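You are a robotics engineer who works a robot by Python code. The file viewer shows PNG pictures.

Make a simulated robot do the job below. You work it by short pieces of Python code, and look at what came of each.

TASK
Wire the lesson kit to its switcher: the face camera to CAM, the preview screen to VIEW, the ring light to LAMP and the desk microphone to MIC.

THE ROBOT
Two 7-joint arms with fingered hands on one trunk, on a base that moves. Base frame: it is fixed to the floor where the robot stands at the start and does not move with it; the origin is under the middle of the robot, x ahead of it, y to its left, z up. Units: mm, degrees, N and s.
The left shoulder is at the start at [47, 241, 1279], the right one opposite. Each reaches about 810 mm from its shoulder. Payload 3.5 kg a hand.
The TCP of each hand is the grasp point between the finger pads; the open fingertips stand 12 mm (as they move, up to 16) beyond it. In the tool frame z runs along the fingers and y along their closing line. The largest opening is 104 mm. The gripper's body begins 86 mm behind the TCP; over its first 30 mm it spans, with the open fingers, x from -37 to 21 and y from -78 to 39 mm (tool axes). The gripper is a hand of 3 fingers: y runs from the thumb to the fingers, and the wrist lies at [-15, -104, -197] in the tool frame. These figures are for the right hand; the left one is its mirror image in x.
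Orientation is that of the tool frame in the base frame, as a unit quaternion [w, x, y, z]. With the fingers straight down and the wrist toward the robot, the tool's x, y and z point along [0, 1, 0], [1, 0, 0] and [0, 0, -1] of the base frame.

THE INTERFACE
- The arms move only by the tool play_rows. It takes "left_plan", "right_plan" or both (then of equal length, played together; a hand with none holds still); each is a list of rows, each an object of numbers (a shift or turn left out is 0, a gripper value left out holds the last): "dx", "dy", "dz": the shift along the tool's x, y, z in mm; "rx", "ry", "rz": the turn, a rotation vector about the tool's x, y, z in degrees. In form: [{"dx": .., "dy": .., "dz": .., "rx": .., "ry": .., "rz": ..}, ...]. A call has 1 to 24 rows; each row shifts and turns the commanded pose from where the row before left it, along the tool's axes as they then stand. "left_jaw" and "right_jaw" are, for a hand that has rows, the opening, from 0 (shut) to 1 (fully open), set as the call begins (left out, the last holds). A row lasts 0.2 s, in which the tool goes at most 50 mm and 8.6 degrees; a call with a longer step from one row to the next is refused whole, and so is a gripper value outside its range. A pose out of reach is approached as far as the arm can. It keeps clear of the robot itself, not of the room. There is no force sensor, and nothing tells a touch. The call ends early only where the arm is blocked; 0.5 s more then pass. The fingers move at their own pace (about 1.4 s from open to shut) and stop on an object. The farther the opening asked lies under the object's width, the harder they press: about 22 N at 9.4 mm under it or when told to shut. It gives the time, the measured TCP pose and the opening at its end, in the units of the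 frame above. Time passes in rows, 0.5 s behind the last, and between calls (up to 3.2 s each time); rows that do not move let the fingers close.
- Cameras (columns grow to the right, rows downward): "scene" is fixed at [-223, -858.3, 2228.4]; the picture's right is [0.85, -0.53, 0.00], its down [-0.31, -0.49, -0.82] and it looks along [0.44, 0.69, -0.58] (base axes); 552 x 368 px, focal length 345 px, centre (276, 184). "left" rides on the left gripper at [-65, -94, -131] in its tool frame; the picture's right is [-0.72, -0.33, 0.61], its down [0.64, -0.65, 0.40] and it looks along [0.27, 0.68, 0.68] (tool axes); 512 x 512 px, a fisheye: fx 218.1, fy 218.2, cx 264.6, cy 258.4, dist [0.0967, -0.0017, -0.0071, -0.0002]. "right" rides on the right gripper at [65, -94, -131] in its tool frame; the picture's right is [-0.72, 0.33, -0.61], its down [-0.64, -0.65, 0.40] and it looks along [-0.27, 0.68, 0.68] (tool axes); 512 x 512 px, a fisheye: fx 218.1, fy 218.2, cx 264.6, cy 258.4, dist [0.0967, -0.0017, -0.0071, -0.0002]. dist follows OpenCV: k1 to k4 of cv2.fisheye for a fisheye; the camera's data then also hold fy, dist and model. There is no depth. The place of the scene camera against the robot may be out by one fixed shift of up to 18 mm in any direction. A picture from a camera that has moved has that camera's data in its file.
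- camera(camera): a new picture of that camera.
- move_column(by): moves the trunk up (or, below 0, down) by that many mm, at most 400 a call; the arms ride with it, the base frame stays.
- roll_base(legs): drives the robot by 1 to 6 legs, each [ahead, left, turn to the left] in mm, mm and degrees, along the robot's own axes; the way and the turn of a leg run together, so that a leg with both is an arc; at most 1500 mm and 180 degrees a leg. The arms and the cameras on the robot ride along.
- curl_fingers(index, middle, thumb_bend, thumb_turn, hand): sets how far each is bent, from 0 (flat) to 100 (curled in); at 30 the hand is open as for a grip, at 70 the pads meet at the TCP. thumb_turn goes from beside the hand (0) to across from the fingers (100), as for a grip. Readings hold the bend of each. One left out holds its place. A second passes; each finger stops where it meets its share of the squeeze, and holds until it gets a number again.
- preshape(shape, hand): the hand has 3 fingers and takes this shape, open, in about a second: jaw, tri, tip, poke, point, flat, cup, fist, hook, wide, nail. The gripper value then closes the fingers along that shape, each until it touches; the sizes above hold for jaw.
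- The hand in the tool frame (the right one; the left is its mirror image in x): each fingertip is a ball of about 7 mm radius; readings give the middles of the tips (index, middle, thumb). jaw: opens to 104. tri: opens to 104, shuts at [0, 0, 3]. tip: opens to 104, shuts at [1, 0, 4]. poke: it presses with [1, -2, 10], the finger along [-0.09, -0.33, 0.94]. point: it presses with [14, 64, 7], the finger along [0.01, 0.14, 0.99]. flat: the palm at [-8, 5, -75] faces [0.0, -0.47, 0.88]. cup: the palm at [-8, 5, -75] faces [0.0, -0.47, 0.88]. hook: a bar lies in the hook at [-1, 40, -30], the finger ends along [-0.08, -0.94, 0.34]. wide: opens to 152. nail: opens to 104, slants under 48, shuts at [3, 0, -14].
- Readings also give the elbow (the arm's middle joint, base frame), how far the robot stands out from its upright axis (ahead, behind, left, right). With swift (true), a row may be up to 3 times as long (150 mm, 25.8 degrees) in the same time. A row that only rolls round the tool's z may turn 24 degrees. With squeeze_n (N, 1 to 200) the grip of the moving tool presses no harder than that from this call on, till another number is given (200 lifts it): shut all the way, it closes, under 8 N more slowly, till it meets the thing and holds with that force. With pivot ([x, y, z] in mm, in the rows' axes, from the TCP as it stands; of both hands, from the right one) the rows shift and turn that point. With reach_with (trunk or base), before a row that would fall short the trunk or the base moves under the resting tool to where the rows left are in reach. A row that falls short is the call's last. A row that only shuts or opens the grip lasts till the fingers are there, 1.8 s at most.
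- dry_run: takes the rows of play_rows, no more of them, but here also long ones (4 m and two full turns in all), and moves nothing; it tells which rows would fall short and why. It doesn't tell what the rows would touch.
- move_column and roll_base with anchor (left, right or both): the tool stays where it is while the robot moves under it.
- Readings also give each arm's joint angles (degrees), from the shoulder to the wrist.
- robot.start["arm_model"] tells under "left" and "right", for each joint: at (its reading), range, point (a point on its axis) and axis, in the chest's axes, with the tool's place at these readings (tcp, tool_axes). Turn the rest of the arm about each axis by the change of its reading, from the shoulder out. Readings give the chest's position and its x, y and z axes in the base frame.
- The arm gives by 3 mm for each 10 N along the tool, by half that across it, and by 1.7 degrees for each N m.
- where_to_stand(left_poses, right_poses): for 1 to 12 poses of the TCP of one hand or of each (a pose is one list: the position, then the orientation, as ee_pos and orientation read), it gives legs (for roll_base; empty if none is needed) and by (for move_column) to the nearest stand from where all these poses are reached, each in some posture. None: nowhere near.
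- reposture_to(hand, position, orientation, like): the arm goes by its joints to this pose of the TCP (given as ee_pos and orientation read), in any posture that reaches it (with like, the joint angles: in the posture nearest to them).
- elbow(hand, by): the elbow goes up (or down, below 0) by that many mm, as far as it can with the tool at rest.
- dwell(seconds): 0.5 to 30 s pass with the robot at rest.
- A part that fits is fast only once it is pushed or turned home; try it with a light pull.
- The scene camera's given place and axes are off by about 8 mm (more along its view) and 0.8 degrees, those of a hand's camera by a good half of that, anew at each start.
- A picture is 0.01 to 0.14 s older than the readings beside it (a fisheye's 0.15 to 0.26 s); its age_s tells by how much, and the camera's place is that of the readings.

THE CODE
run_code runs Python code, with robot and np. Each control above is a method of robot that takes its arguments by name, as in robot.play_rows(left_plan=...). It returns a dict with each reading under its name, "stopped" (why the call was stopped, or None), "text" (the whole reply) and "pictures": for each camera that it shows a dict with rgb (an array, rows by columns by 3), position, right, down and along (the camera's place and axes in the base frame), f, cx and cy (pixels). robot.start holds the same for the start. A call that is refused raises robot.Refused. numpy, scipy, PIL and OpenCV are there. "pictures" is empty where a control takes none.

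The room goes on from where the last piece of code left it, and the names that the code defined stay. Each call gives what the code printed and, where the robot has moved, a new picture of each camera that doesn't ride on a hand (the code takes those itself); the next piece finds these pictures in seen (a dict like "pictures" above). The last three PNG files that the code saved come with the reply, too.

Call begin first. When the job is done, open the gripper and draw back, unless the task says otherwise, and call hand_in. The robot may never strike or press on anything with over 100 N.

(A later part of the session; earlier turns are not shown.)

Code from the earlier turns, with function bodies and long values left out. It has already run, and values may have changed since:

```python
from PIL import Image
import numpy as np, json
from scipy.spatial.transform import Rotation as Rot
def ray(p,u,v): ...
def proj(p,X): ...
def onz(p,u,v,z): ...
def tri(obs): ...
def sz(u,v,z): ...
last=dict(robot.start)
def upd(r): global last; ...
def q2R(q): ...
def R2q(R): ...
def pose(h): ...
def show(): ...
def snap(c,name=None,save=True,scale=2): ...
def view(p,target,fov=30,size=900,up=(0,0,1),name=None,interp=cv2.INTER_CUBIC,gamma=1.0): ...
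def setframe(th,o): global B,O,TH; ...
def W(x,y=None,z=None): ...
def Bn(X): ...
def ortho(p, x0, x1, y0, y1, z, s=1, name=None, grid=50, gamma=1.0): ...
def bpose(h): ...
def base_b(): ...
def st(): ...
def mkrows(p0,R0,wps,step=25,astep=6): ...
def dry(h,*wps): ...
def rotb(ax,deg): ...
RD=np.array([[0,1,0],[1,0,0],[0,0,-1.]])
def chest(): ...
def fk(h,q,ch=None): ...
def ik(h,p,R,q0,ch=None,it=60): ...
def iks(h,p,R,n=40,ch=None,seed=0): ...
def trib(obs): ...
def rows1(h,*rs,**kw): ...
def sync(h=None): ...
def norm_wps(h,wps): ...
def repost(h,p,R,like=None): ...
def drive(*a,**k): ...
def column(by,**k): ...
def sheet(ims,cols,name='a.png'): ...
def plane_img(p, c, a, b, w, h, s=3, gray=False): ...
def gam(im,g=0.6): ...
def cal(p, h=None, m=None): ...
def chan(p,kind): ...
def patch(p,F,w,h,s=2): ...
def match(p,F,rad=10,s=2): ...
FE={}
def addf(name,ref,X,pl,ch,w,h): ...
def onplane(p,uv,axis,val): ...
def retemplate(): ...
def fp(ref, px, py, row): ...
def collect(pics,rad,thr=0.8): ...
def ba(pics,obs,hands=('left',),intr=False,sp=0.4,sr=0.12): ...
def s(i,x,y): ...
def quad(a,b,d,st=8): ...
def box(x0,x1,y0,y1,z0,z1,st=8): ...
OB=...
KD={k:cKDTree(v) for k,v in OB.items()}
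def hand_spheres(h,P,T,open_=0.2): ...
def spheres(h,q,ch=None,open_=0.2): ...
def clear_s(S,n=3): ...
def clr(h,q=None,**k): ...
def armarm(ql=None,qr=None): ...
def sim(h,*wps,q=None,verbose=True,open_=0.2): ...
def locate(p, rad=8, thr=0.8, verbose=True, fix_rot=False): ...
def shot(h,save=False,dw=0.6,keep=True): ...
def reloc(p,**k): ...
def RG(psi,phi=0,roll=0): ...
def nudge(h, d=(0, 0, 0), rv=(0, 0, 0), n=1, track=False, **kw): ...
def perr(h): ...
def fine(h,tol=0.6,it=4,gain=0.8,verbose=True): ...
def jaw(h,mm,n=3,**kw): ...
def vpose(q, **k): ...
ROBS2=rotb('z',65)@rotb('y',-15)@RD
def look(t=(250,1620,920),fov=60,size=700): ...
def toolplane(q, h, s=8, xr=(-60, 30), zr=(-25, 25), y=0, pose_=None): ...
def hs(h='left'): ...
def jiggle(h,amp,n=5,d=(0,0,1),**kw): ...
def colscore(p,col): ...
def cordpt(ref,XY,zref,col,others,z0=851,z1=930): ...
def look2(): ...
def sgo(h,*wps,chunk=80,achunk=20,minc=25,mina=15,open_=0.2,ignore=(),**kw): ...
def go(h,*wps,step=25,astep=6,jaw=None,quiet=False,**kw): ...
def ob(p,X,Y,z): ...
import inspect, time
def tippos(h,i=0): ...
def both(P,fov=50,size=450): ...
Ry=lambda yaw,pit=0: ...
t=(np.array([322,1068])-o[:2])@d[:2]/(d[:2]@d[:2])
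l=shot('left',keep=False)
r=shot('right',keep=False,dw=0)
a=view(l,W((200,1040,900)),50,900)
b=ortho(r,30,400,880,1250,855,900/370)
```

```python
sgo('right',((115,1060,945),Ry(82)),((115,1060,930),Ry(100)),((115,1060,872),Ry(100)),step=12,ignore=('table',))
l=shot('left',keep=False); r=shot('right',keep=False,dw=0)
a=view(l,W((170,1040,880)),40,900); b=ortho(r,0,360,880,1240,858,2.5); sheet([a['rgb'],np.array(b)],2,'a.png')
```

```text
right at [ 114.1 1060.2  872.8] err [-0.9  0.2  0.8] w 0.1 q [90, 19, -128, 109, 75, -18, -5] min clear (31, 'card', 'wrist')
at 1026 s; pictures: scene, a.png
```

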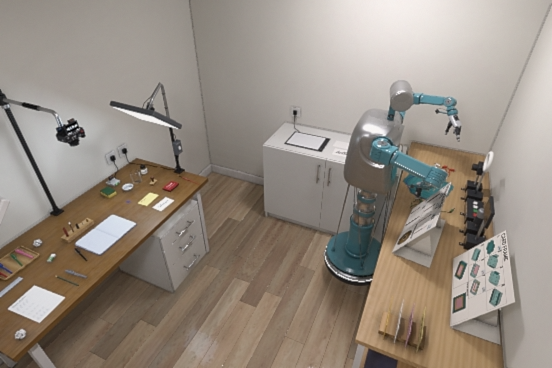

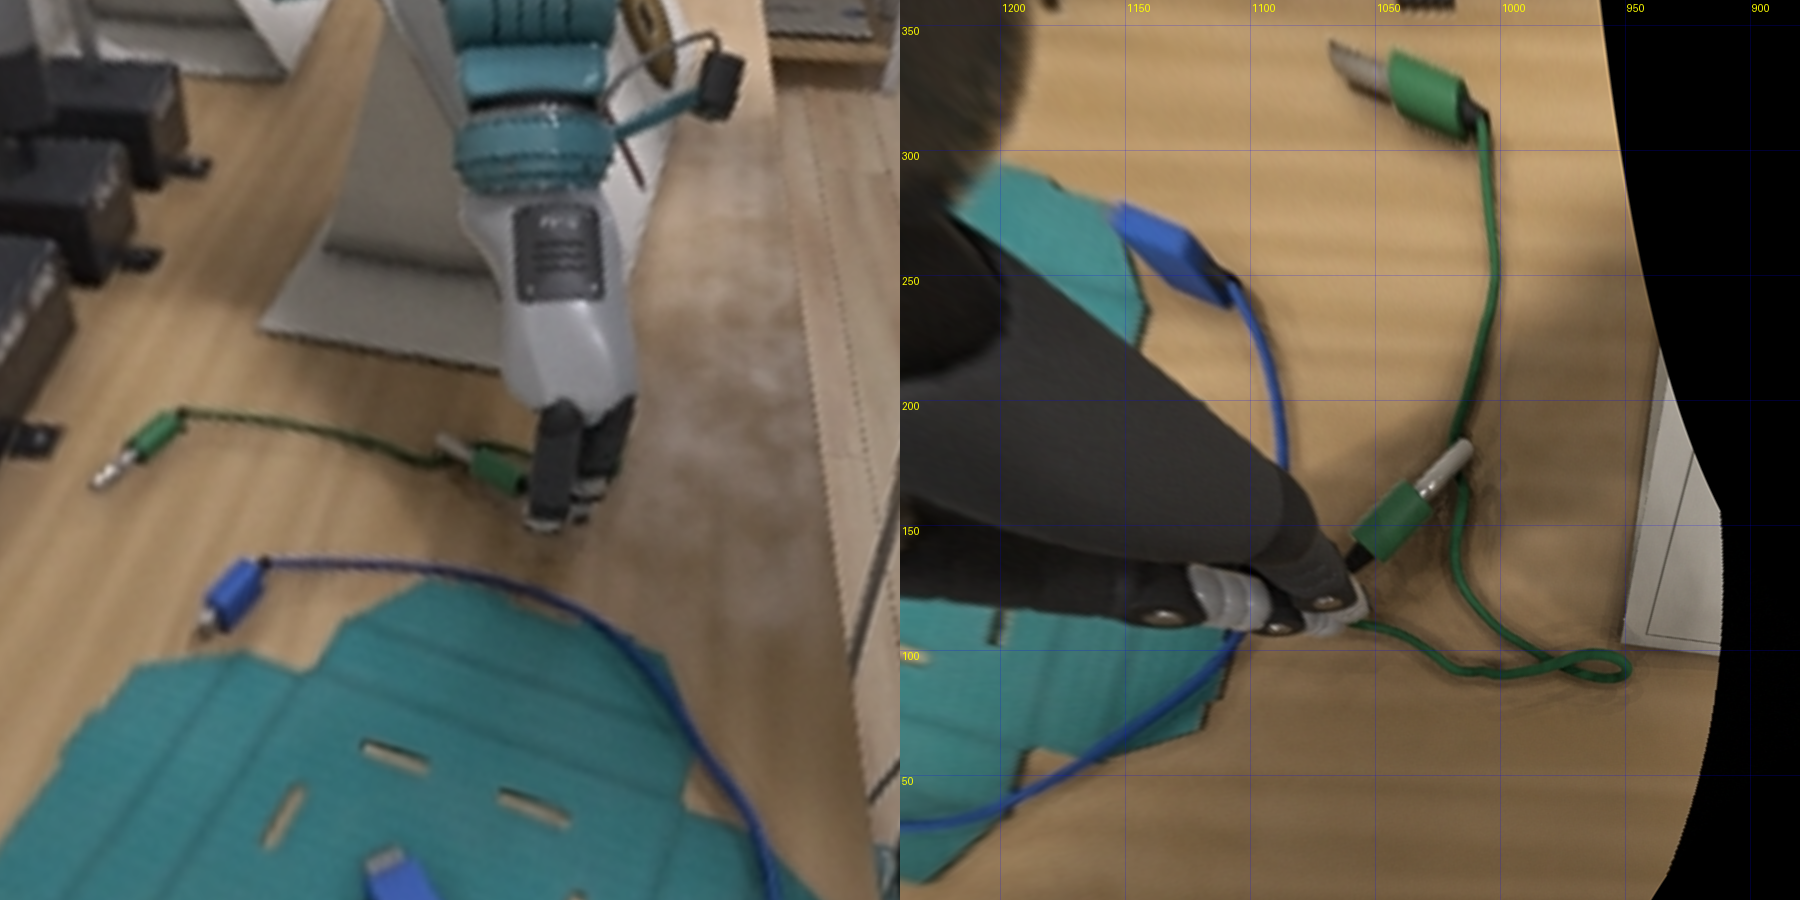

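```python
go('right',((112,1075,870),Ry(104)),step=8)
jaw('right',36,6); 
go('right',((112,1075,905),Ry(100)),step=8)
l=shot('left',keep=False); r=shot('right',keep=False,dw=0)
a=view(l,W((170,1040,880)),40,900); b=ortho(r,0,360,880,1240,858,2.5); sheet([a['rgb'],np.array(b)],2,'a.png'); hs('right')
```

```text
right at [ 111.7 1075.3  870.2] err [-0.3  0.3  0.2] [-0.2  0.1 -0.1] w 0.1
right at [ 111.3 1074.3  905.1] err [-0.7 -0.7  0.1] [-0.3 -0.  -0.1] w 37.0
  z [ 112.  1075.3  906.2] w 37.0 [[5.8, 24.7, 4.5], [-9.9, 24.9, 3.9], [-0.2, -25.4, 3.3]] [57.0, 56.0, 55.0, 100.0]
at 1032 s; pictures: scene, a.png
```

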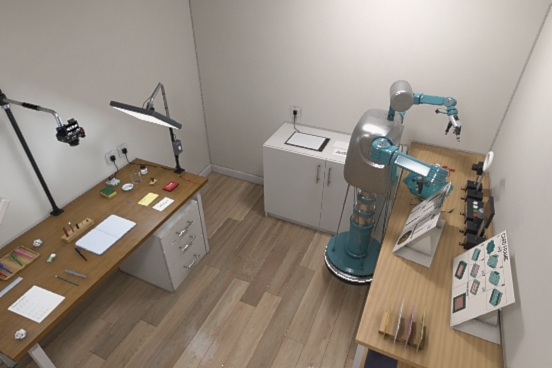

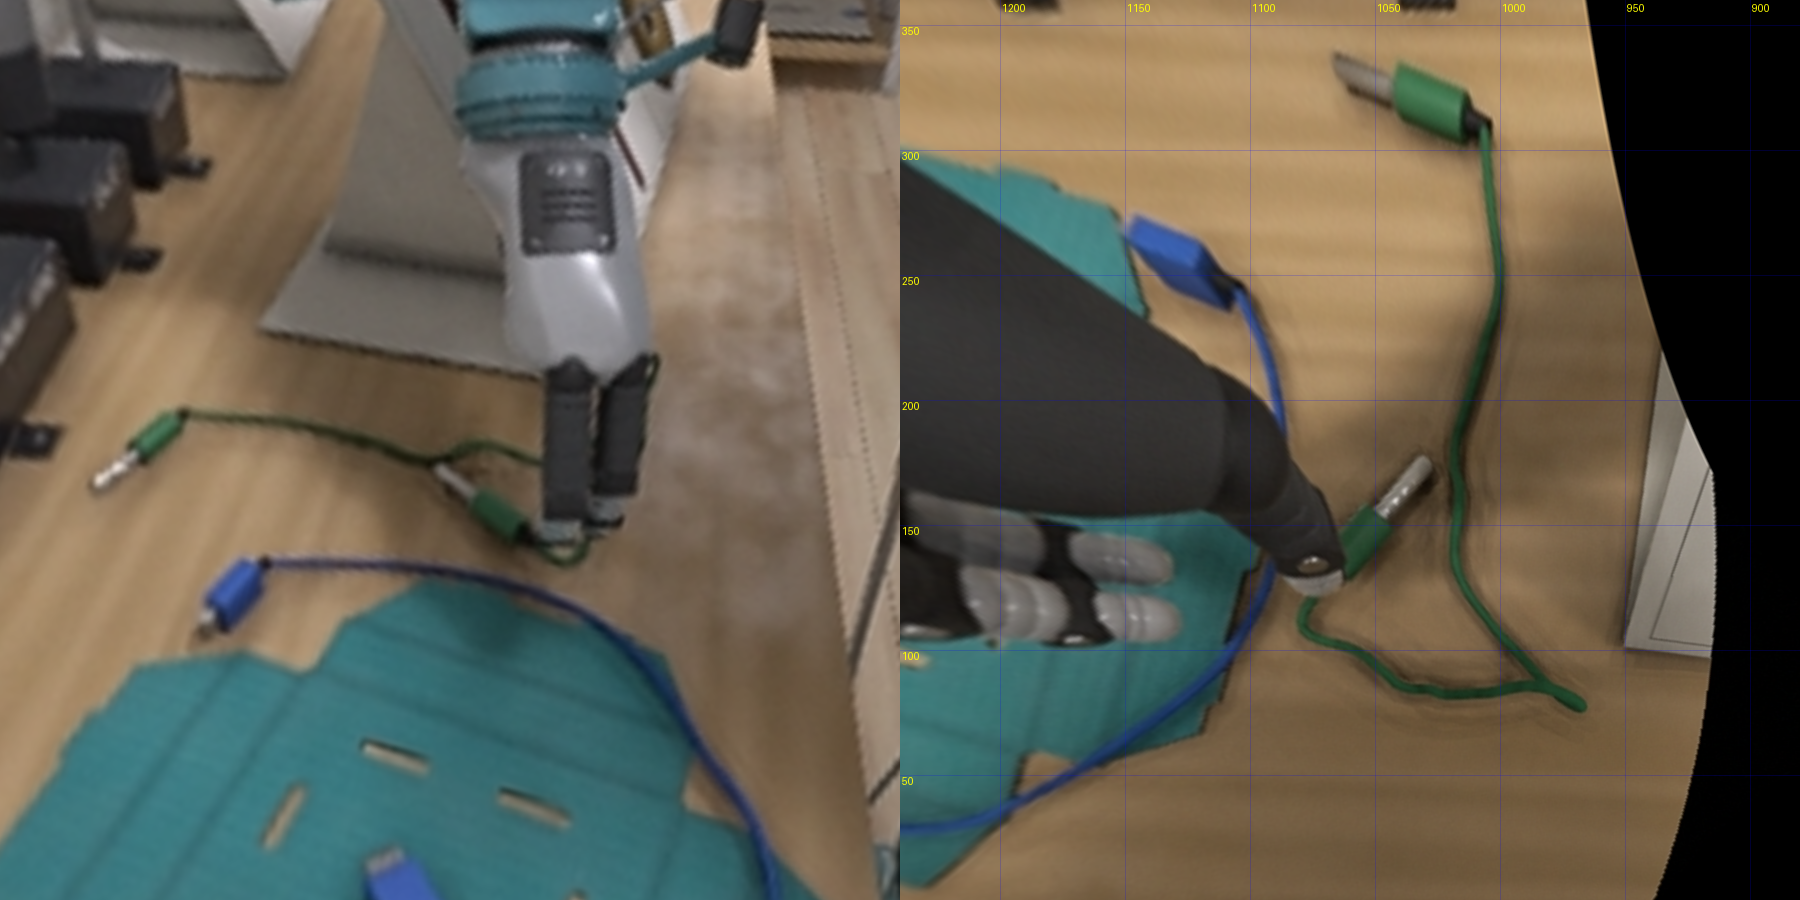

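```python
sgo('right',((115,1075,960),Ry(90)),((150,1080,1100),Ry(75)),((230,1130,1130),ROBS2))
upd(robot.preshape(hand='right',shape='fist'))
upd(robot.preshape(hand='left',shape='nail')); jaw('left',14,6); hs('left')
sim('left',((240,1290,1130),RG(0)))
print(ROBS2)
```

```text
right at [ 229.4 1132.5 1129.4] err [-0.6  2.5 -0.6] w 37.0 q [108, 24, -100, 114, 68, -36, 41] min clear (89, 'card', 'fore')
  z [ 230.1 1421.6 1149.7] w 14.1 [[-2.9, 13.5, -13.7], [8.4, -3.9, -46.9], [-3.2, -14.8, -14.1]] [73.0, 93.0, 50.0, 100.0]
[ 240. 1290. 1130.] ok q [-53, 121, 58, 102, 137, -63, -63] margin 13 clear (155, 'camhead', 'finger') arms (80, 'finger', 'finger')
[[-0.9  0.4  0.1]
 [ 0.4  0.9  0.2]
 [ 0.   0.3 -1. ]]
at 1042 s; pictures: scene
```

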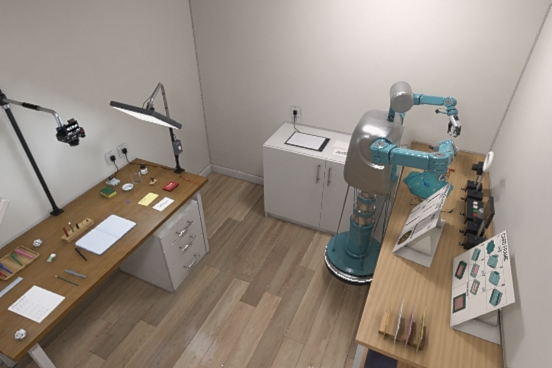

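```python
sgo('right',((230,1080,1080),rotb('z',0)@ROBS2))
sim('left',((190,1300,1100),RG(50)),((180,1230,1100),RG(70)))
sgo('left',((190,1300,1100),RG(50)),((180,1230,1100),RG(70)))
r=shot('right',keep=False); l=shot('left',keep=False,dw=0)
t=bpose('left')[0]+(0,0,25)
print(np.linalg.norm(Bn(r['position'])-t), bpose('left')[1].T@(Bn(r['position'])-bpose('left')[0]))
sheet([view(r,W(t),40,900)['rgb'],view(l,W(t),40,900)['rgb']],2,'a.png')
```

```text
right at [ 226.5 1078.4 1079.5] err [-3.5 -1.6 -0.5] w 0.0 q [101, 34, -104, 120, 59, -33, 40] min clear (79, 'card', 'roll')
[ 190. 1300. 1100.] ok q [-44, 101, 52, 135, 86, -51, 17] margin 9 clear (162, 'camhead', 'finger') arms (157, 'finger', 'finger')
[ 180. 1230. 1100.] FAIL q [-47, 121, 55, 142, 63, -59, 74] margin 2 clear (161, 'camhead', 'finger') arms (106, 'finger', 'finger')
Traceback (most recent call last):
  File "code116", line 4, in <module>
    sgo('left',((190,1300,1100),RG(50)),((180,1230,1100),RG(70)))
    ~~~^^^^^^^^^^^^^^^^^^^^^^^^^^^^^^^^^^^^^^^^^^^^^^^^^^^^^^^^^^
  File "code75", line 10, in sgo
    if not ok: raise RuntimeError('no IK at %s q %s'%(p,q))
               ^^^^^^^^^^^^^^^^^^^^^^^^^^^^^^^^^^^^^^^^^^^^
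RuntimeError: no IK at [ 180. 1230. 1100.] q [-45.5 121.5  53.3 142.   63.2 -58.1  74.6]
at 1045 s; pictures: scene
```

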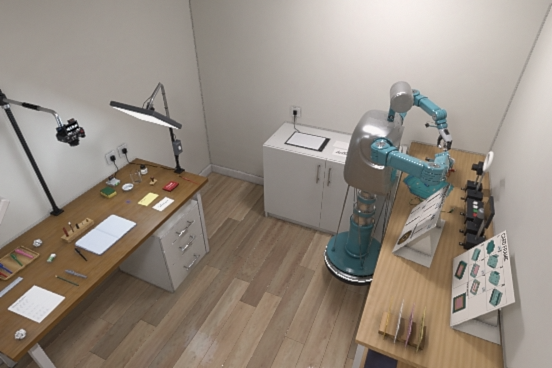

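```python
r=shot('right',keep=False); l=shot('left',keep=False,dw=0)
t=bpose('left')[0]+(0,0,25)
print(np.linalg.norm(Bn(r['position'])-t), bpose('left')[1].T@(Bn(r['position'])-bpose('left')[0]))
sheet([view(r,W(t),30,900)['rgb'],view(l,W(t),40,900)['rgb']],2,'a.png'); st()
```

```text
319.20215687878294 [-278.4  147.   -77.7]
left [ 188.4 1302.6 1101.6] x [0.645, 0.764, 0.005] y [0.764, -0.645, 0.012] z [0.012, -0.004, -1.0] w 14.1 
   q [-41.7, 99.6, 49.5, 135.9, 86.5, -50.7, 16.2] elb [ -76.4 1588.7 1307.3]
right [ 226.4 1078.8 1079.6] x [-0.905, 0.425, 0.003] y [0.411, 0.875, 0.256] z [0.106, 0.233, -0.967] w 0.0 
   q [101.4, 34.1, -103.5, 120.1, 59.4, -32.7, 39.6] elb [ 125.9  666.  1296.4]
base (array([-186.6, 1052.1]), np.float64(0.19999999999999574)) chest [-158.9 1051.9 1273.2] t 1045.9
at 1046 s; pictures: scene, a.png
```

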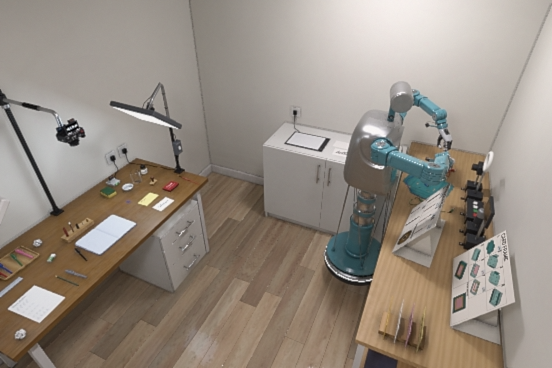

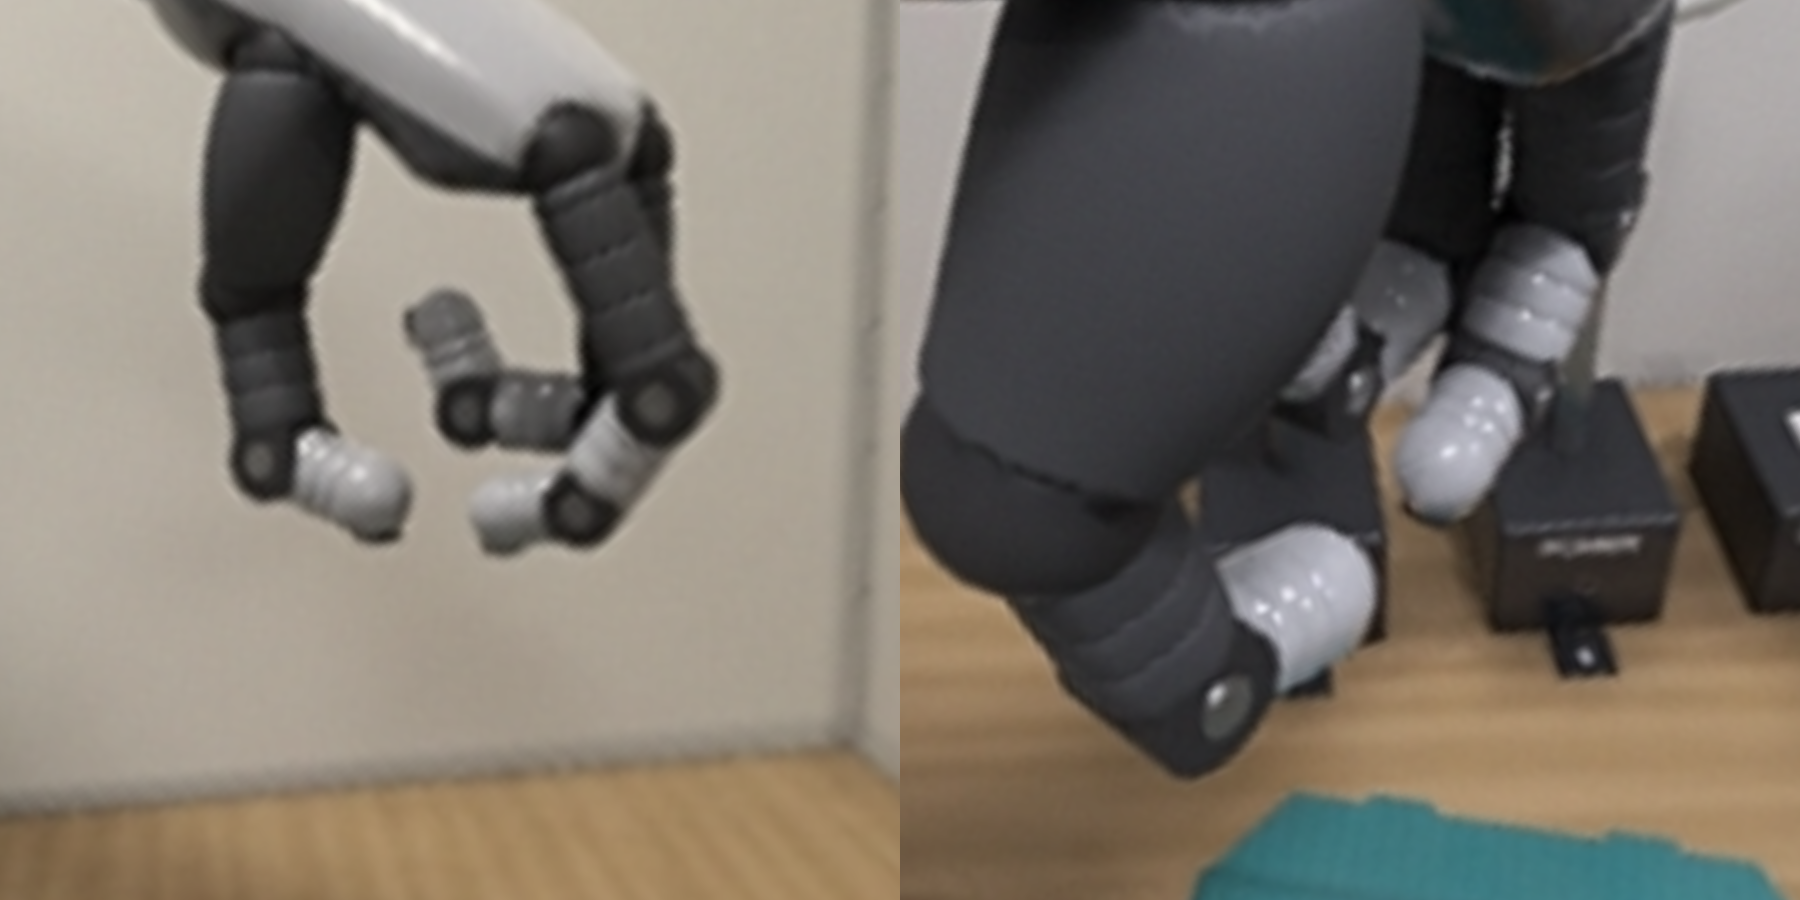

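```python
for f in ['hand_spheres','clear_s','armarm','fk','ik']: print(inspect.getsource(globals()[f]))
print(type(KD), [ (k,np.shape(v)) for k,v in OB.items()] if isinstance(OB,dict) else type(OB)); print(list(FE.keys()))
PN=np.array([-3,0,-14.])
def at(pt,R,off=None): return (np.array(pt,float)-R@(PN if off is None else np.array(off,float)),R)
for phi in (10,20):
    q=sim('left',at((320,1100,980),RG(40,phi)),at((325,1028,859),RG(68,phi)),at((325,1028,900),RG(68,phi)),at((330,965,881),RG(0,phi)),at((372,965,881),RG(0,phi)))
```

```text
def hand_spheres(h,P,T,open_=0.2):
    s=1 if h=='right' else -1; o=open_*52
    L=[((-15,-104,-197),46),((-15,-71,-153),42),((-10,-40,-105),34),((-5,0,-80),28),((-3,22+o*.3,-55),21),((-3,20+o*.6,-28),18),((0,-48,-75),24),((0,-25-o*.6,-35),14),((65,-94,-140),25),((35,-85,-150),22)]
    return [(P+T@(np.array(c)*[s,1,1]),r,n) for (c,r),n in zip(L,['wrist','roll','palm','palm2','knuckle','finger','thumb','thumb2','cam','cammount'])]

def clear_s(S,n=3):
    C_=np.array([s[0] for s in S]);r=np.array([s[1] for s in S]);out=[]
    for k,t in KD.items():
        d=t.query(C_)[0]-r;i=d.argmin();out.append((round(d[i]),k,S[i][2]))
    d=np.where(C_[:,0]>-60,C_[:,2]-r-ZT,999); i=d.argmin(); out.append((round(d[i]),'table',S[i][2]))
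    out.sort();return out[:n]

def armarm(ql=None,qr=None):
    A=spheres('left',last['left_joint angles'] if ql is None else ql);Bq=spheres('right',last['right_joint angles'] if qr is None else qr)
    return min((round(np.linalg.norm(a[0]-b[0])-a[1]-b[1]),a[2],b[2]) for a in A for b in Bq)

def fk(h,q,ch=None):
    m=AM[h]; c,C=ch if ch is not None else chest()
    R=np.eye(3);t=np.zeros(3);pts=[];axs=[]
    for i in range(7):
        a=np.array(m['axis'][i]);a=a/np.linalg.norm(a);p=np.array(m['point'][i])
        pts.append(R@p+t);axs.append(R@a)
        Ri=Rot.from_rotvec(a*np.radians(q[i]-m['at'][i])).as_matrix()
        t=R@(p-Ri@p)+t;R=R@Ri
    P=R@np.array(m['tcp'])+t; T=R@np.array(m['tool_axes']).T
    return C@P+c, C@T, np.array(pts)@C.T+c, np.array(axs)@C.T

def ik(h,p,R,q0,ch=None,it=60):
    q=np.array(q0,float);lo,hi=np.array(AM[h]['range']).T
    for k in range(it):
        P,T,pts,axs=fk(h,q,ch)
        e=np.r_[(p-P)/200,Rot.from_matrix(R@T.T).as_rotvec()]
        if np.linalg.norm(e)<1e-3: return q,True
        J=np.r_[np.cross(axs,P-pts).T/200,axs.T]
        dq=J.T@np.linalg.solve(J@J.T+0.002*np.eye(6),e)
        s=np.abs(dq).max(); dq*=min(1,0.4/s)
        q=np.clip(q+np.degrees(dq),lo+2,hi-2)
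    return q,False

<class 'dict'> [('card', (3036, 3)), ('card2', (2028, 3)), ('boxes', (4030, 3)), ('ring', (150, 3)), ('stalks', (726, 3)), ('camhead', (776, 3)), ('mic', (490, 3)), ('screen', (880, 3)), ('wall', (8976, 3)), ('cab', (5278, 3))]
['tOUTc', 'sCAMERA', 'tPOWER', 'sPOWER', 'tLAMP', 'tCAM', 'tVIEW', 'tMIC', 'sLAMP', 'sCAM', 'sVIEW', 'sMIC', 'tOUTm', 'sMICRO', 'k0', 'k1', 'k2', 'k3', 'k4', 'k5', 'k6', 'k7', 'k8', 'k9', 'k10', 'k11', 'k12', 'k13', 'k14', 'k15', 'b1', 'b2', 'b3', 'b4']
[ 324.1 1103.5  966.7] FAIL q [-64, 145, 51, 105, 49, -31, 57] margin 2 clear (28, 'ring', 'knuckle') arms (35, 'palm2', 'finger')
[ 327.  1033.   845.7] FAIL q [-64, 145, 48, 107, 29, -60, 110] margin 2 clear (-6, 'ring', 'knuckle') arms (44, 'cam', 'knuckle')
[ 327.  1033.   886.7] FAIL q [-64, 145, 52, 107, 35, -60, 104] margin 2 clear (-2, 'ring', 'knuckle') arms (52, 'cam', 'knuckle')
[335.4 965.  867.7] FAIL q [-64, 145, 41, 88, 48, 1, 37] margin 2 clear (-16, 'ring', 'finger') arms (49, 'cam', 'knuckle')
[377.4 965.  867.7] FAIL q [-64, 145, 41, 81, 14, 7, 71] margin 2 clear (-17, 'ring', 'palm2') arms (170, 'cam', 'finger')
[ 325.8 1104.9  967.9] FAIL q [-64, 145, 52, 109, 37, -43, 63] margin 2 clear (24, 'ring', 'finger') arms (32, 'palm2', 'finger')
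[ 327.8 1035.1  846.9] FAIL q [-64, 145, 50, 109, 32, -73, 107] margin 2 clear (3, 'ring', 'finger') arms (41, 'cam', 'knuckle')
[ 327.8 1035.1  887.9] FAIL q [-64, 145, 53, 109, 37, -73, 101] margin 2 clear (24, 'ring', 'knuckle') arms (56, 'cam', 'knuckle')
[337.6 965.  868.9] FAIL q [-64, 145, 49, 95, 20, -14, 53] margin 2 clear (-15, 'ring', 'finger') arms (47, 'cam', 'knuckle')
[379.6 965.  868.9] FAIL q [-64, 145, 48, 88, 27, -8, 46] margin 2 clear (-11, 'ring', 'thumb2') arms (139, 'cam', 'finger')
at 1046 s; pictures: none, as the robot has not moved
```

```python
def show(h,p,R,n=30,top=4,**k):
    for m,q,e in iks(h,p,R,n=n,**k)[:top]:
        ch=k.get('ch'); print('  m',round(m),np.round(q).astype(int).tolist(),'elb',np.round(e).astype(int).tolist(),clear_s([s for s in spheres(h,q,ch) if s[2] not in('finger','thumb2')],2))
for nm,(p,R) in dict(pick=at((325,1028,859),RG(68,10)),mic=at((372,965,881),RG(0,15)),micro=at((372,866,881),RG(0,15)),lamp=at((372,1097,881),RG(0,15))).items():
    print(nm); show('left',p,R)
```

```text
pick
  m 28 [76, 5, -111, 77, 33, -58, 74] elb [144, 1293, 1166] [(21, 'boxes', 'knuckle'), (28, 'table', 'knuckle')]
  m 26 [81, 3, -118, 77, 37, -55, 80] elb [152, 1282, 1188] [(21, 'boxes', 'knuckle'), (28, 'table', 'knuckle')]
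  m 21 [82, 2, -119, 77, -143, 54, -99] elb [152, 1280, 1191] [(21, 'boxes', 'knuckle'), (28, 'table', 'knuckle')]
  m 19 [87, -1, -128, 77, -139, 49, -92] elb [157, 1263, 1216] [(21, 'boxes', 'knuckle'), (29, 'table', 'knuckle')]
mic
  m 16 [75, -7, -103, 35, -64, 36, 110] elb [138, 1230, 1167] [(4, 'boxes', 'knuckle'), (50, 'table', 'knuckle')]
  m 13 [60, -10, -52, 35, 63, -52, -70] elb [111, 1217, 1119] [(4, 'boxes', 'knuckle'), (50, 'table', 'knuckle')]
  m 11 [58, -12, -43, 35, 55, -55, -72] elb [106, 1211, 1114] [(4, 'boxes', 'knuckle'), (50, 'table', 'knuckle')]
  m 9 [56, -14, -36, 35, 49, -57, -73] elb [102, 1205, 1111] [(4, 'boxes', 'knuckle'), (50, 'table', 'knuckle')]
micro
lamp
  m 41 [76, 18, -99, 59, -69, 35, 110] elb [138, 1360, 1171] [(4, 'boxes', 'knuckle'), (41, 'stalks', 'roll')]
  m 37 [55, 14, -55, 59, 73, -57, -69] elb [101, 1341, 1094] [(4, 'boxes', 'knuckle'), (41, 'stalks', 'roll')]
  m 36 [54, 13, -54, 59, -108, 58, 110] elb [100, 1339, 1092] [(4, 'boxes', 'knuckle'), (41, 'stalks', 'roll')]
  m 34 [52, 11, -47, 59, 66, -61, -71] elb [94, 1330, 1082] [(4, 'boxes', 'knuckle'), (41, 'stalks', 'roll')]
at 1046 s; pictures: none, as the robot has not moved
```

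```python
print(last['text'] if 'text' in last else '')
print({k:v for k,v in last.items() if 'stand' in k or 'chest' in k or 'robot' in k or 'column' in k})
def bp(p,R):
    q=Rot.from_matrix(B@R).as_quat(); return list(map(float,W(p)))+[float(q[3]),float(q[0]),float(q[1]),float(q[2])]
r=robot.where_to_stand(left_poses=[bp(*at((372,756,881),RG(0,10))),bp(*at((372,866,881),RG(0,10))),bp(*at((372,1009,881),RG(0,10)))]); print(r['text'])
sc=snap('scene'); Image.fromarray(view(sc,W((-100,1050,850)),30,1100)['rgb']).save('a.png')
```

```text
taken
{'robot x, y, heading': [1294.8, 350.0, -57.2], 'stands out': [443.0, 240.0, 603.0, 452.0], 'chest position': [1309.6, 326.6, 1273.2], 'chest axes': [[0.5396, -0.8381, -0.0797], [0.8408, 0.5413, -0.0001], [0.0432, -0.067, 0.9968]]}
legs: [[75.0, -75.0, 0.0], [0.0, 0.0, -30.0]]
by: -100.0
at 1046 s; pictures: scene, scene.png, a.png
```

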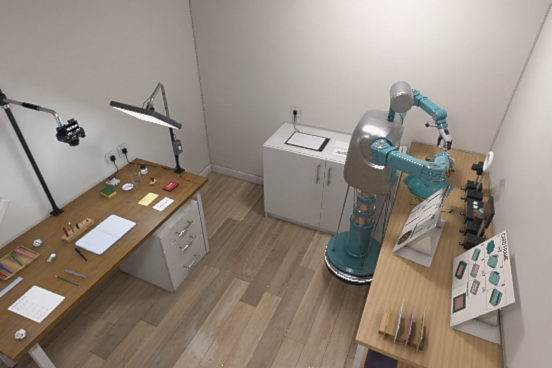

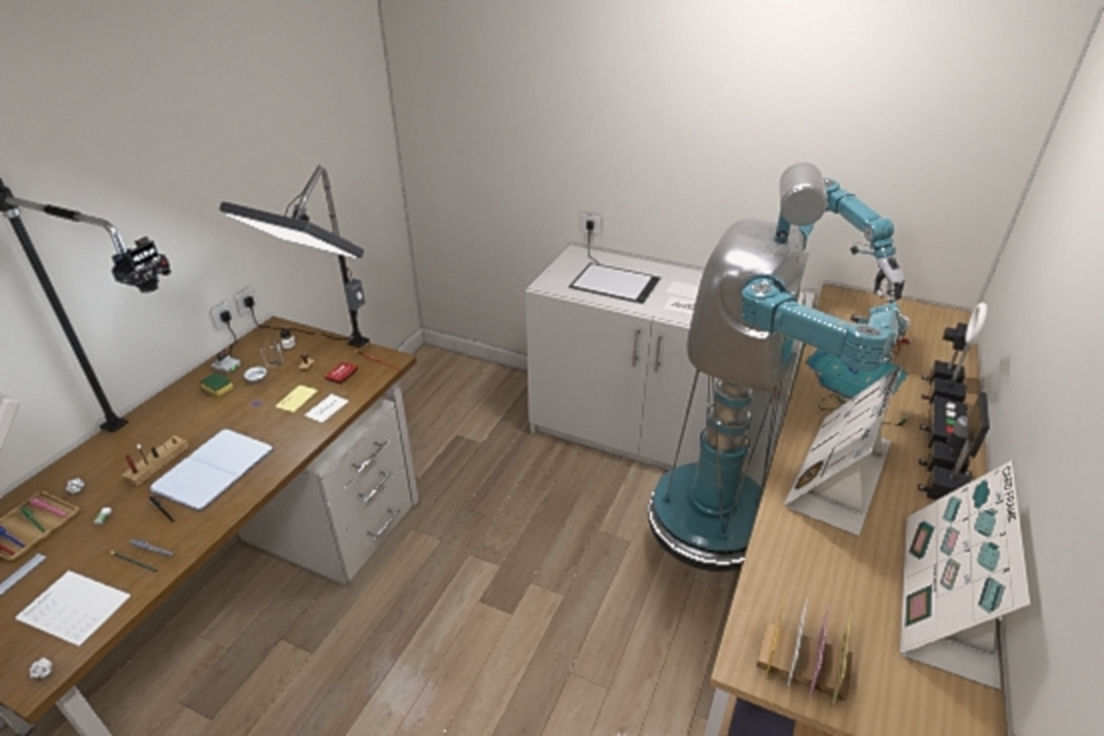

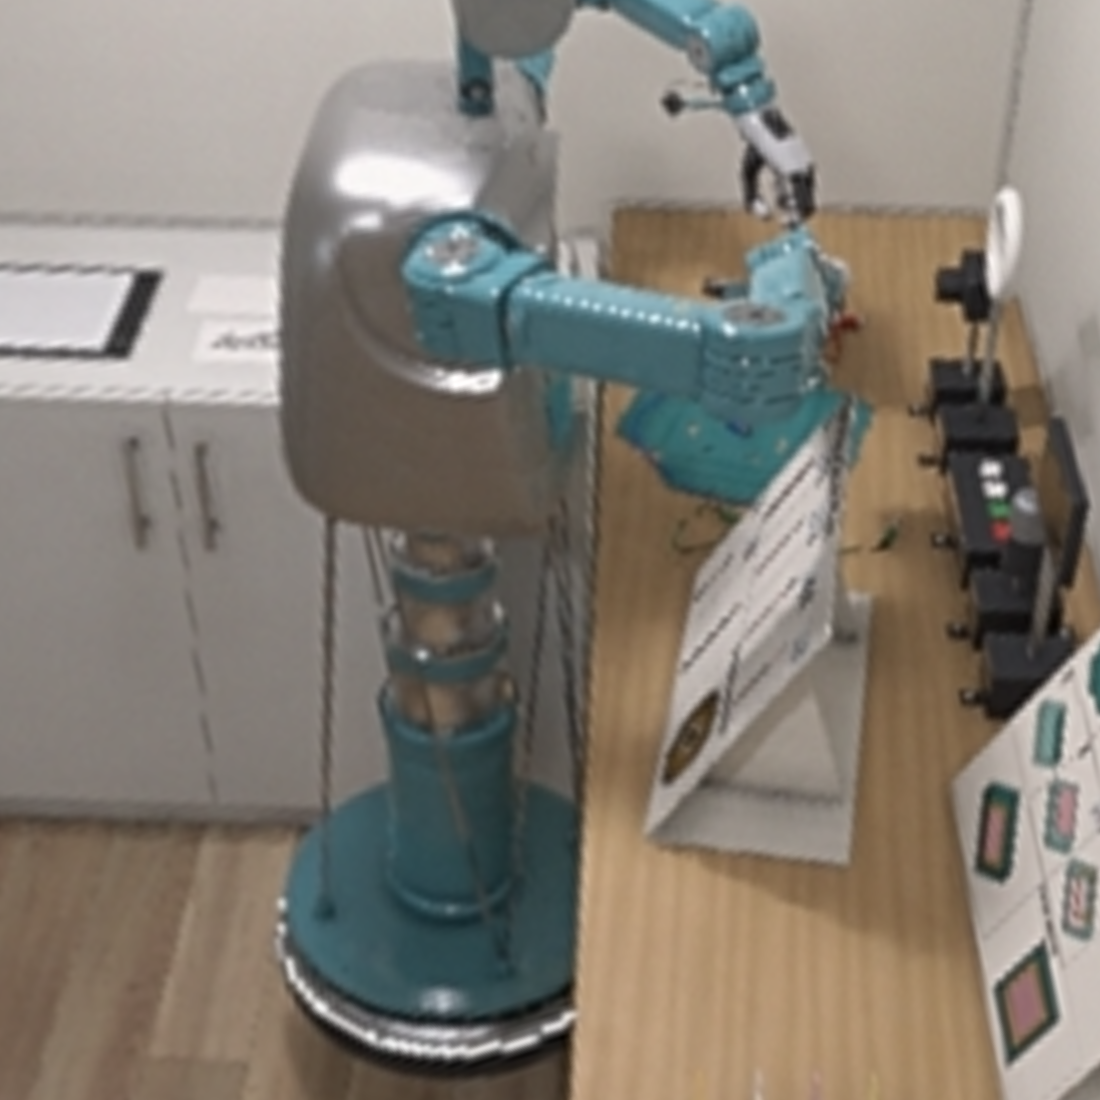

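```python
v=view(sc,W((-100,1050,850)),30,1100)
def hit(p,u,vv,ax,val):
    o=Bn(p['position']); d=B.T@(p['right']*(u-p['cx'])/p['f']+p['down']*(vv-p['cy'])/p['f']+p['along']); return o+d*(val-o[ax])/d[ax]
for Y in (850,880,920): print(Y,hit(v,440,530,1,Y),hit(v,545,535,1,Y+40),hit(v,300,500,1,Y+60))
print('shoulder',hit(v,455,270,1,811), 'bench edge',hit(v,590,600,2,851))
l=shot('left',keep=False,dw=0); r=shot('right',keep=False,dw=0)
sheet([l['rgb'],r['rgb']],2,'a.png')
```

```text
850 [-202.   850.  1013.6] [-95.9 890.  983.6] [-357.9  910.  1004.2]
880 [-205.8  880.   992.5] [-97.7 920.  962.5] [-364.1  940.   983.7]
920 [-210.7  920.   964.4] [-100.2  960.   934.3] [-372.4  980.   956.3]
shoulder [-174.   811.  1335.6] bench edge [-49.7 955.3 851. ]
at 1046 s; pictures: a.png
```

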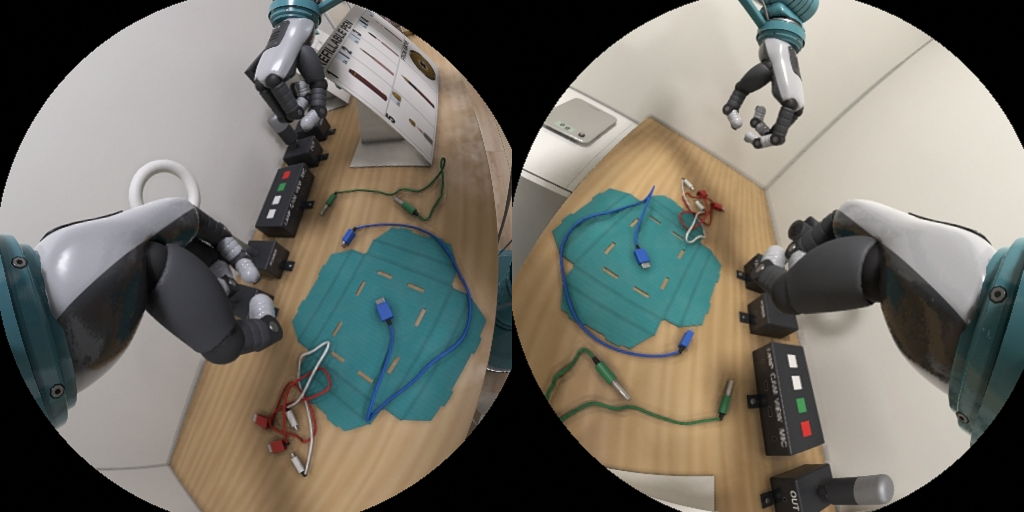

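```python
sgo('left',((260,1480,1120),RG(60)))
upd(robot.elbow(hand='left',by=-200)); sync('left'); print(last['left_joint angles'],Bn(last['left_elbow']),clr('left'))
sim('left',((280,1400,1120),RG(-20)),((200,1400,1000),RG(-30)))
```

```text
left at [ 260.4 1482.8 1120.6] err [0.4 2.8 0.6] w 14.1 q [-37, 94, 47, 102, 105, -59, -18] min clear (149, 'camhead', 'finger')
[-36.3, 93.9, 48.3, 101.9, 105.1, -60.2, -17.9] [ -98.6 1589.8 1283.6] [(179, 'camhead', 'finger'), (192, 'wall', 'upper'), (247, 'stalks', 'finger')]
[ 280. 1400. 1120.] ok q [-60, 128, 56, 68, 145, -91, -101] margin 6 clear (130, 'camhead', 'finger') arms (248, 'finger', 'finger')
[ 200. 1400. 1000.] ok q [-64, 118, 47, 90, 139, -76, -111] margin 2 clear (130, 'camhead', 'finger') arms (242, 'knuckle', 'finger')
at 1050 s; pictures: scene
```

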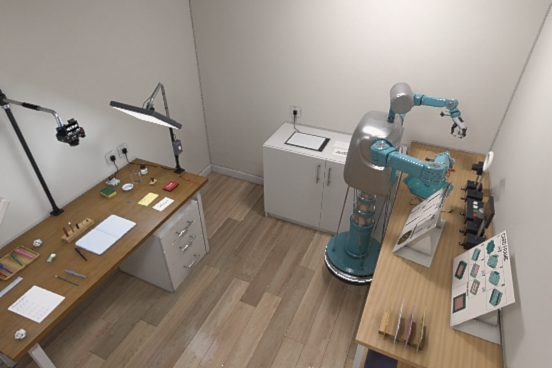

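```python
print(last['text'][-400:])
def jpath(h,q1,q0=None,n=25):
    q0=np.array(last[h+'_joint angles'] if q0 is None else q0,float); q1=np.array(q1,float)
    Ps=[];w=(999,);aa=(999,)
    for t in np.linspace(0,1,n):
        q=q0+(q1-q0)*t; w=min(w,clr(h,q)[0]); aa=min(aa,armarm(**{'q'+h[0]:q})); Ps.append(fk(h,q)[0])
    Ps=np.array(Ps); print('clear',w,'arms',aa,'box',Ps.min(0),Ps.max(0))
pt=np.array((260,1450,1180.)); Rt=RG(50,10)
for m,q,e in iks('left',pt,Rt,n=30)[:12]:
    print(round(m),np.round(q).astype(int).tolist(),np.round(e),end=' '); jpath('left',q)
```

```text
.6, -57.6], [20.1, 18.2, -19.3]]
right_joint angles: [103.0, 34.1, -103.7, 120.4, 60.5, -32.6, 39.8]
right_elbow: [1141.5, -123.7, 1296.7]
trunk travel left (down, up): [-368.0, 386.0]
robot x, y, heading: [1294.8, 350.0, -57.2]
stands out: [502.0, 240.0, 598.0, 452.0]
chest position: [1309.7, 326.3, 1267.5]
chest axes: [[0.5395, -0.8379, -0.0833], [0.8408, 0.5413, 0.0], [0.0451, -0.0701, 0.9965]]
36 [0, 110, 10, 108, 116, -51, -25] [-103. 1573. 1373.] clear (167, 'camhead', 'finger') arms (309, 'finger', 'knuckle') box [ 260.  1445.3 1121.9] [ 268.7 1483.1 1180. ]
36 [-17, 100, 36, 108, 105, -62, -20] [ -93. 1587. 1321.] clear (178, 'camhead', 'finger') arms (314, 'finger', 'knuckle') box [ 260.  1450.  1121.9] [ 263.1 1483.1 1180. ]
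36 [94, 83, -68, 108, 98, -72, -18] [ -79. 1589. 1276.] clear (179, 'camhead', 'finger') arms (314, 'finger', 'knuckle') box [ 248.4 1450.  1121.9] [ 261.  1493.9 1180. ]
36 [0, 110, 11, 108, 116, -51, -25] [-103. 1574. 1372.] clear (167, 'camhead', 'finger') arms (310, 'finger', 'finger') box [ 260.  1445.6 1121.9] [ 268.5 1483.1 1180. ]
15 [-2, 107, 15, 108, -67, 54, 157] [-101. 1578. 1358.] clear (134, 'wall', 'finger') arms (277, 'finger', 'knuckle') box [ 260.  1366.5 1121.9] [ 398.  1529.  1328.6]
12 [-20, 99, 39, 108, -75, 63, 160] [ -92. 1587. 1317.] clear (139, 'wall', 'finger') arms (272, 'finger', 'knuckle') box [ 260.  1358.8 1121.9] [ 394.4 1532.  1347.4]
10 [-52, 96, 75, 108, -79, 68, 162] [ -85. 1589. 1293.] clear (140, 'wall', 'finger') arms (267, 'finger', 'knuckle') box [ 260.  1351.8 1121.9] [ 393.9 1530.3 1357.9]
10 [95, 83, -69, 108, -82, 72, 162] [ -79. 1589. 1277.] clear (154, 'wall', 'finger') arms (270, 'finger', 'knuckle') box [ 260.  1363.1 1121.9] [ 379.6 1552.9 1357.2]
9 [76, 82, -47, 108, -84, 75, 163] [ -73. 1588. 1263.] clear (154, 'wall', 'finger') arms (270, 'finger', 'knuckle') box [ 260.  1363.1 1121.9] [ 379.4 1551.8 1364.2]
9 [158, 2, 138, 108, -112, -55, -125] [  13. 1323. 1526.] clear (-25, 'wall', 'palm2') arms (312, 'upper', 'cam') box [-218.6 1450.   959.6] [ 290.8 1908.  1514.5]
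5 [48, 51, 6, 108, 72, -110, -21] [   9. 1529. 1148.] clear (179, 'camhead', 'finger') arms (314, 'finger', 'knuckle') box [ 219.9 1450.  1121.9] [ 261.  1530.1 1180. ]
5 [124, -18, 100, 108, 99, 97, 50] [ 122. 1228. 1404.] clear (-5, 'wall', 'finger') arms (205, 'upper', 'knuckle') box [-195.  1450.  1061.1] [ 302.8 1829.2 1580.6]
at 1050 s; pictures: none, as the robot has not moved
```

```python
repost('left',pt,Rt,like=[94,83,-68,108,98,-72,-18])
sim('left',((260,1350,1080),RG(10,0)),((260,1350,1000),RG(-25,0)))
```

```text
left at [ 259.9 1451.1 1180.5] q [-63.0, 96.4, 90.5, 107.5, 100.6, -72.2, -17.8] elb [ -79.8 1585.2 1278.3]
[ 260. 1350. 1080.] ok q [-64, 112, 68, 98, 129, -65, -60] margin 2 clear (106, 'camhead', 'finger') arms (195, 'finger', 'finger')
[ 260. 1350. 1000.] ok q [-64, 131, 45, 81, 149, -72, -109] margin 2 clear (84, 'camhead', 'palm') arms (192, 'knuckle', 'finger')
at 1054 s; pictures: scene
```

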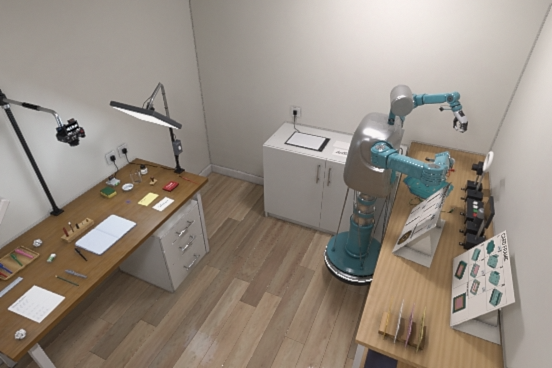

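```python
pt=np.array((300,1400,1130.)); Rt=RG(45,10)@rotb('x',20)
print(Rt[:,2])
for m,q,e in iks('left',pt,Rt,n=40):
    if q[0]>20 and q[1]<70: print(round(m),np.round(q).astype(int).tolist(),np.round(e),end=' '); jpath('left',q)
```

```text
[-0.1  0.4 -0.9]
6 [145, -15, 141, 98, -119, -54, -105] [  73. 1233. 1464.] clear (-38, 'table', 'finger') arms (230, 'upper', 'knuckle') box [-282.1 1400.   816. ] [ 300.  1896.4 1471.8]
6 [70, 49, -33, 98, 68, -109, -15] [  63. 1511. 1184.] clear (101, 'camhead', 'finger') arms (253, 'knuckle', 'finger') box [ 197.6 1400.  1073.3] [ 300.  1565.3 1180.2]
4 [146, 51, -143, 98, 113, -59, -15] [   9. 1517. 1396.] clear (68, 'camhead', 'finger') arms (155, 'finger', 'finger') box [ 237.9 1289.2 1075. ] [ 300.  1488.4 1180.2]
2 [147, 50, -145, 98, 114, -58, -16] [   9. 1515. 1400.] clear (68, 'camhead', 'finger') arms (148, 'finger', 'finger') box [ 237.9 1282.8 1074.4] [ 300.1 1487.7 1180.2]
2 [67, 46, -27, 98, -115, 113, 164] [  69. 1501. 1171.] clear (94, 'camhead', 'finger') arms (223, 'finger', 'finger') box [ 259.6 1352.1 1120.3] [ 344.7 1602.2 1401.4]
2 [67, 46, -27, 98, 65, -113, -16] [  69. 1501. 1171.] clear (101, 'camhead', 'finger') arms (253, 'knuckle', 'finger') box [ 191.5 1399.9 1068.4] [ 300.1 1574.1 1180.2]
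2 [67, 46, -27, 98, 65, -113, -16] [  69. 1501. 1171.] clear (101, 'camhead', 'finger') arms (253, 'knuckle', 'finger') box [ 191.5 1399.9 1068.4] [ 300.1 1574.1 1180.2]
2 [67, 46, -27, 98, 65, -113, -16] [  69. 1501. 1171.] clear (101, 'camhead', 'finger') arms (253, 'knuckle', 'finger') box [ 191.5 1399.9 1068.4] [ 300.1 1574.1 1180.2]
2 [147, 50, -145, 98, -66, 58, 164] [   9. 1515. 1400.] clear (74, 'ring', 'finger') arms (120, 'finger', 'knuckle') box [ 259.6 1194.  1118.8] [ 419.9 1574.6 1260.5]
2 [67, 46, -27, 98, -115, 113, 164] [  69. 1501. 1171.] clear (94, 'camhead', 'finger') arms (223, 'finger', 'finger') box [ 259.6 1352.1 1120.3] [ 344.7 1602.2 1401.4]
2 [67, 46, -27, 98, -115, 113, 164] [  69. 1501. 1171.] clear (94, 'camhead', 'finger') arms (223, 'finger', 'finger') box [ 259.6 1352.1 1120.3] [ 344.7 1602.1 1401.4]
2 [67, 46, -27, 98, -115, 113, 164] [  69. 1501. 1171.] clear (94, 'camhead', 'finger') arms (223, 'finger', 'finger') box [ 259.6 1352.1 1120.3] [ 344.7 1602.2 1401.4]
at 1054 s; pictures: none, as the robot has not moved
```

```python
pt=np.array((290,1450,1130.)); Rt=rotb('z',-25)@rotb('y',-30)@RD
S=[(m,q,e) for m,q,e in iks('left',pt,Rt,n=40) if q[0]>10 and q[1]<65 and m>15]
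for m,q,e in S[:5]: print(round(m),np.round(q).astype(int).tolist(),np.round(e),end=' '); jpath('left',q)
```

```text
29 [21, 37, 32, 115, 71, -83, -21] [ -50. 1487. 1037.] clear (94, 'cab', 'upper') arms (315, 'finger', 'knuckle') box [ 200.1 1450.  1114.3] [ 290.  1576.9 1188.1]
17 [129, -1, 120, 115, 118, 98, 43] [ 124. 1314. 1408.] clear (7, 'cab', 'finger') arms (258, 'upper', 'knuckle') box [-421.  1450.   903.9] [ 290.  1731.  1632.5]
17 [27, 29, 35, 115, -115, 93, 155] [ -18. 1455. 1025.] clear (82, 'cab', 'upper') arms (315, 'finger', 'knuckle') box [ 221.6 1450.  1130. ] [ 319.8 1629.6 1446.1]
at 1054 s; pictures: none, as the robot has not moved
```

```python
repost('left',pt,Rt,like=S[0][1]); print(clr('left'))
sim('left',((260,1350,1080),RG(20,10)),((260,1330,1020),RG(-25,0)))
```

```text
left at [ 291.1 1450.  1129.9] q [1.4, 60.5, 27.2, 114.7, 85.4, -55.6, -15.1] elb [-121.  1559.  1114.3]
[(165, 'camhead', 'finger'), (171, 'cab', 'upper'), (223, 'wall', 'upper')]
[ 260. 1350. 1080.] ok q [46, 63, -22, 112, 92, -81, -38] margin 32 clear (106, 'camhead', 'finger') arms (193, 'knuckle', 'finger')
[ 260. 1330. 1020.] ok q [59, 45, -37, 83, 99, -108, -81] margin 7 clear (88, 'camhead', 'palm') arms (176, 'knuckle', 'finger')
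at 1057 s; pictures: scene
```

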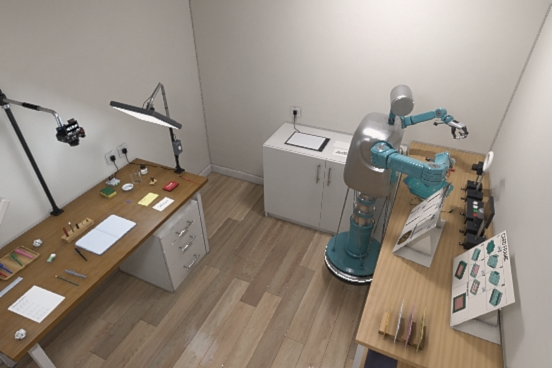

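```python
Rv=rotb('z',-105)@rotb('y',-15)@RD
sgo('left',((260,1380,1080),RG(20,10)),((250,1330,1000),Rv))
t1=shot('left',keep=False); 
sgo('left',((130,1350,960),Rv))
t2=shot('left',keep=False)
a=view(t1,W((-186,1052,900)),70,900); b=view(t2,W((-186,1052,900)),70,900); sheet([a['rgb'],b['rgb']],2,'a.png')
print(Bn(t1['position']),Bn(t2['position']))
```

```text
left at [ 248.2 1328.8 1001.1] err [-1.8 -1.2  1.1] w 14.1 q [46, 44, -27, 76, 105, -102, -84] min clear (91, 'camhead', 'palm')
left at [ 130.5 1351.4  961.8] err [0.5 1.4 1.8] w 14.1 q [14, 61, -16, 101, 113, -89, -87] min clear (123, 'table', 'thumb2')
[ 217.8 1462.8 1097.4] [ 101.2 1484.7 1058.6]
at 1066 s; pictures: scene, a.png
```

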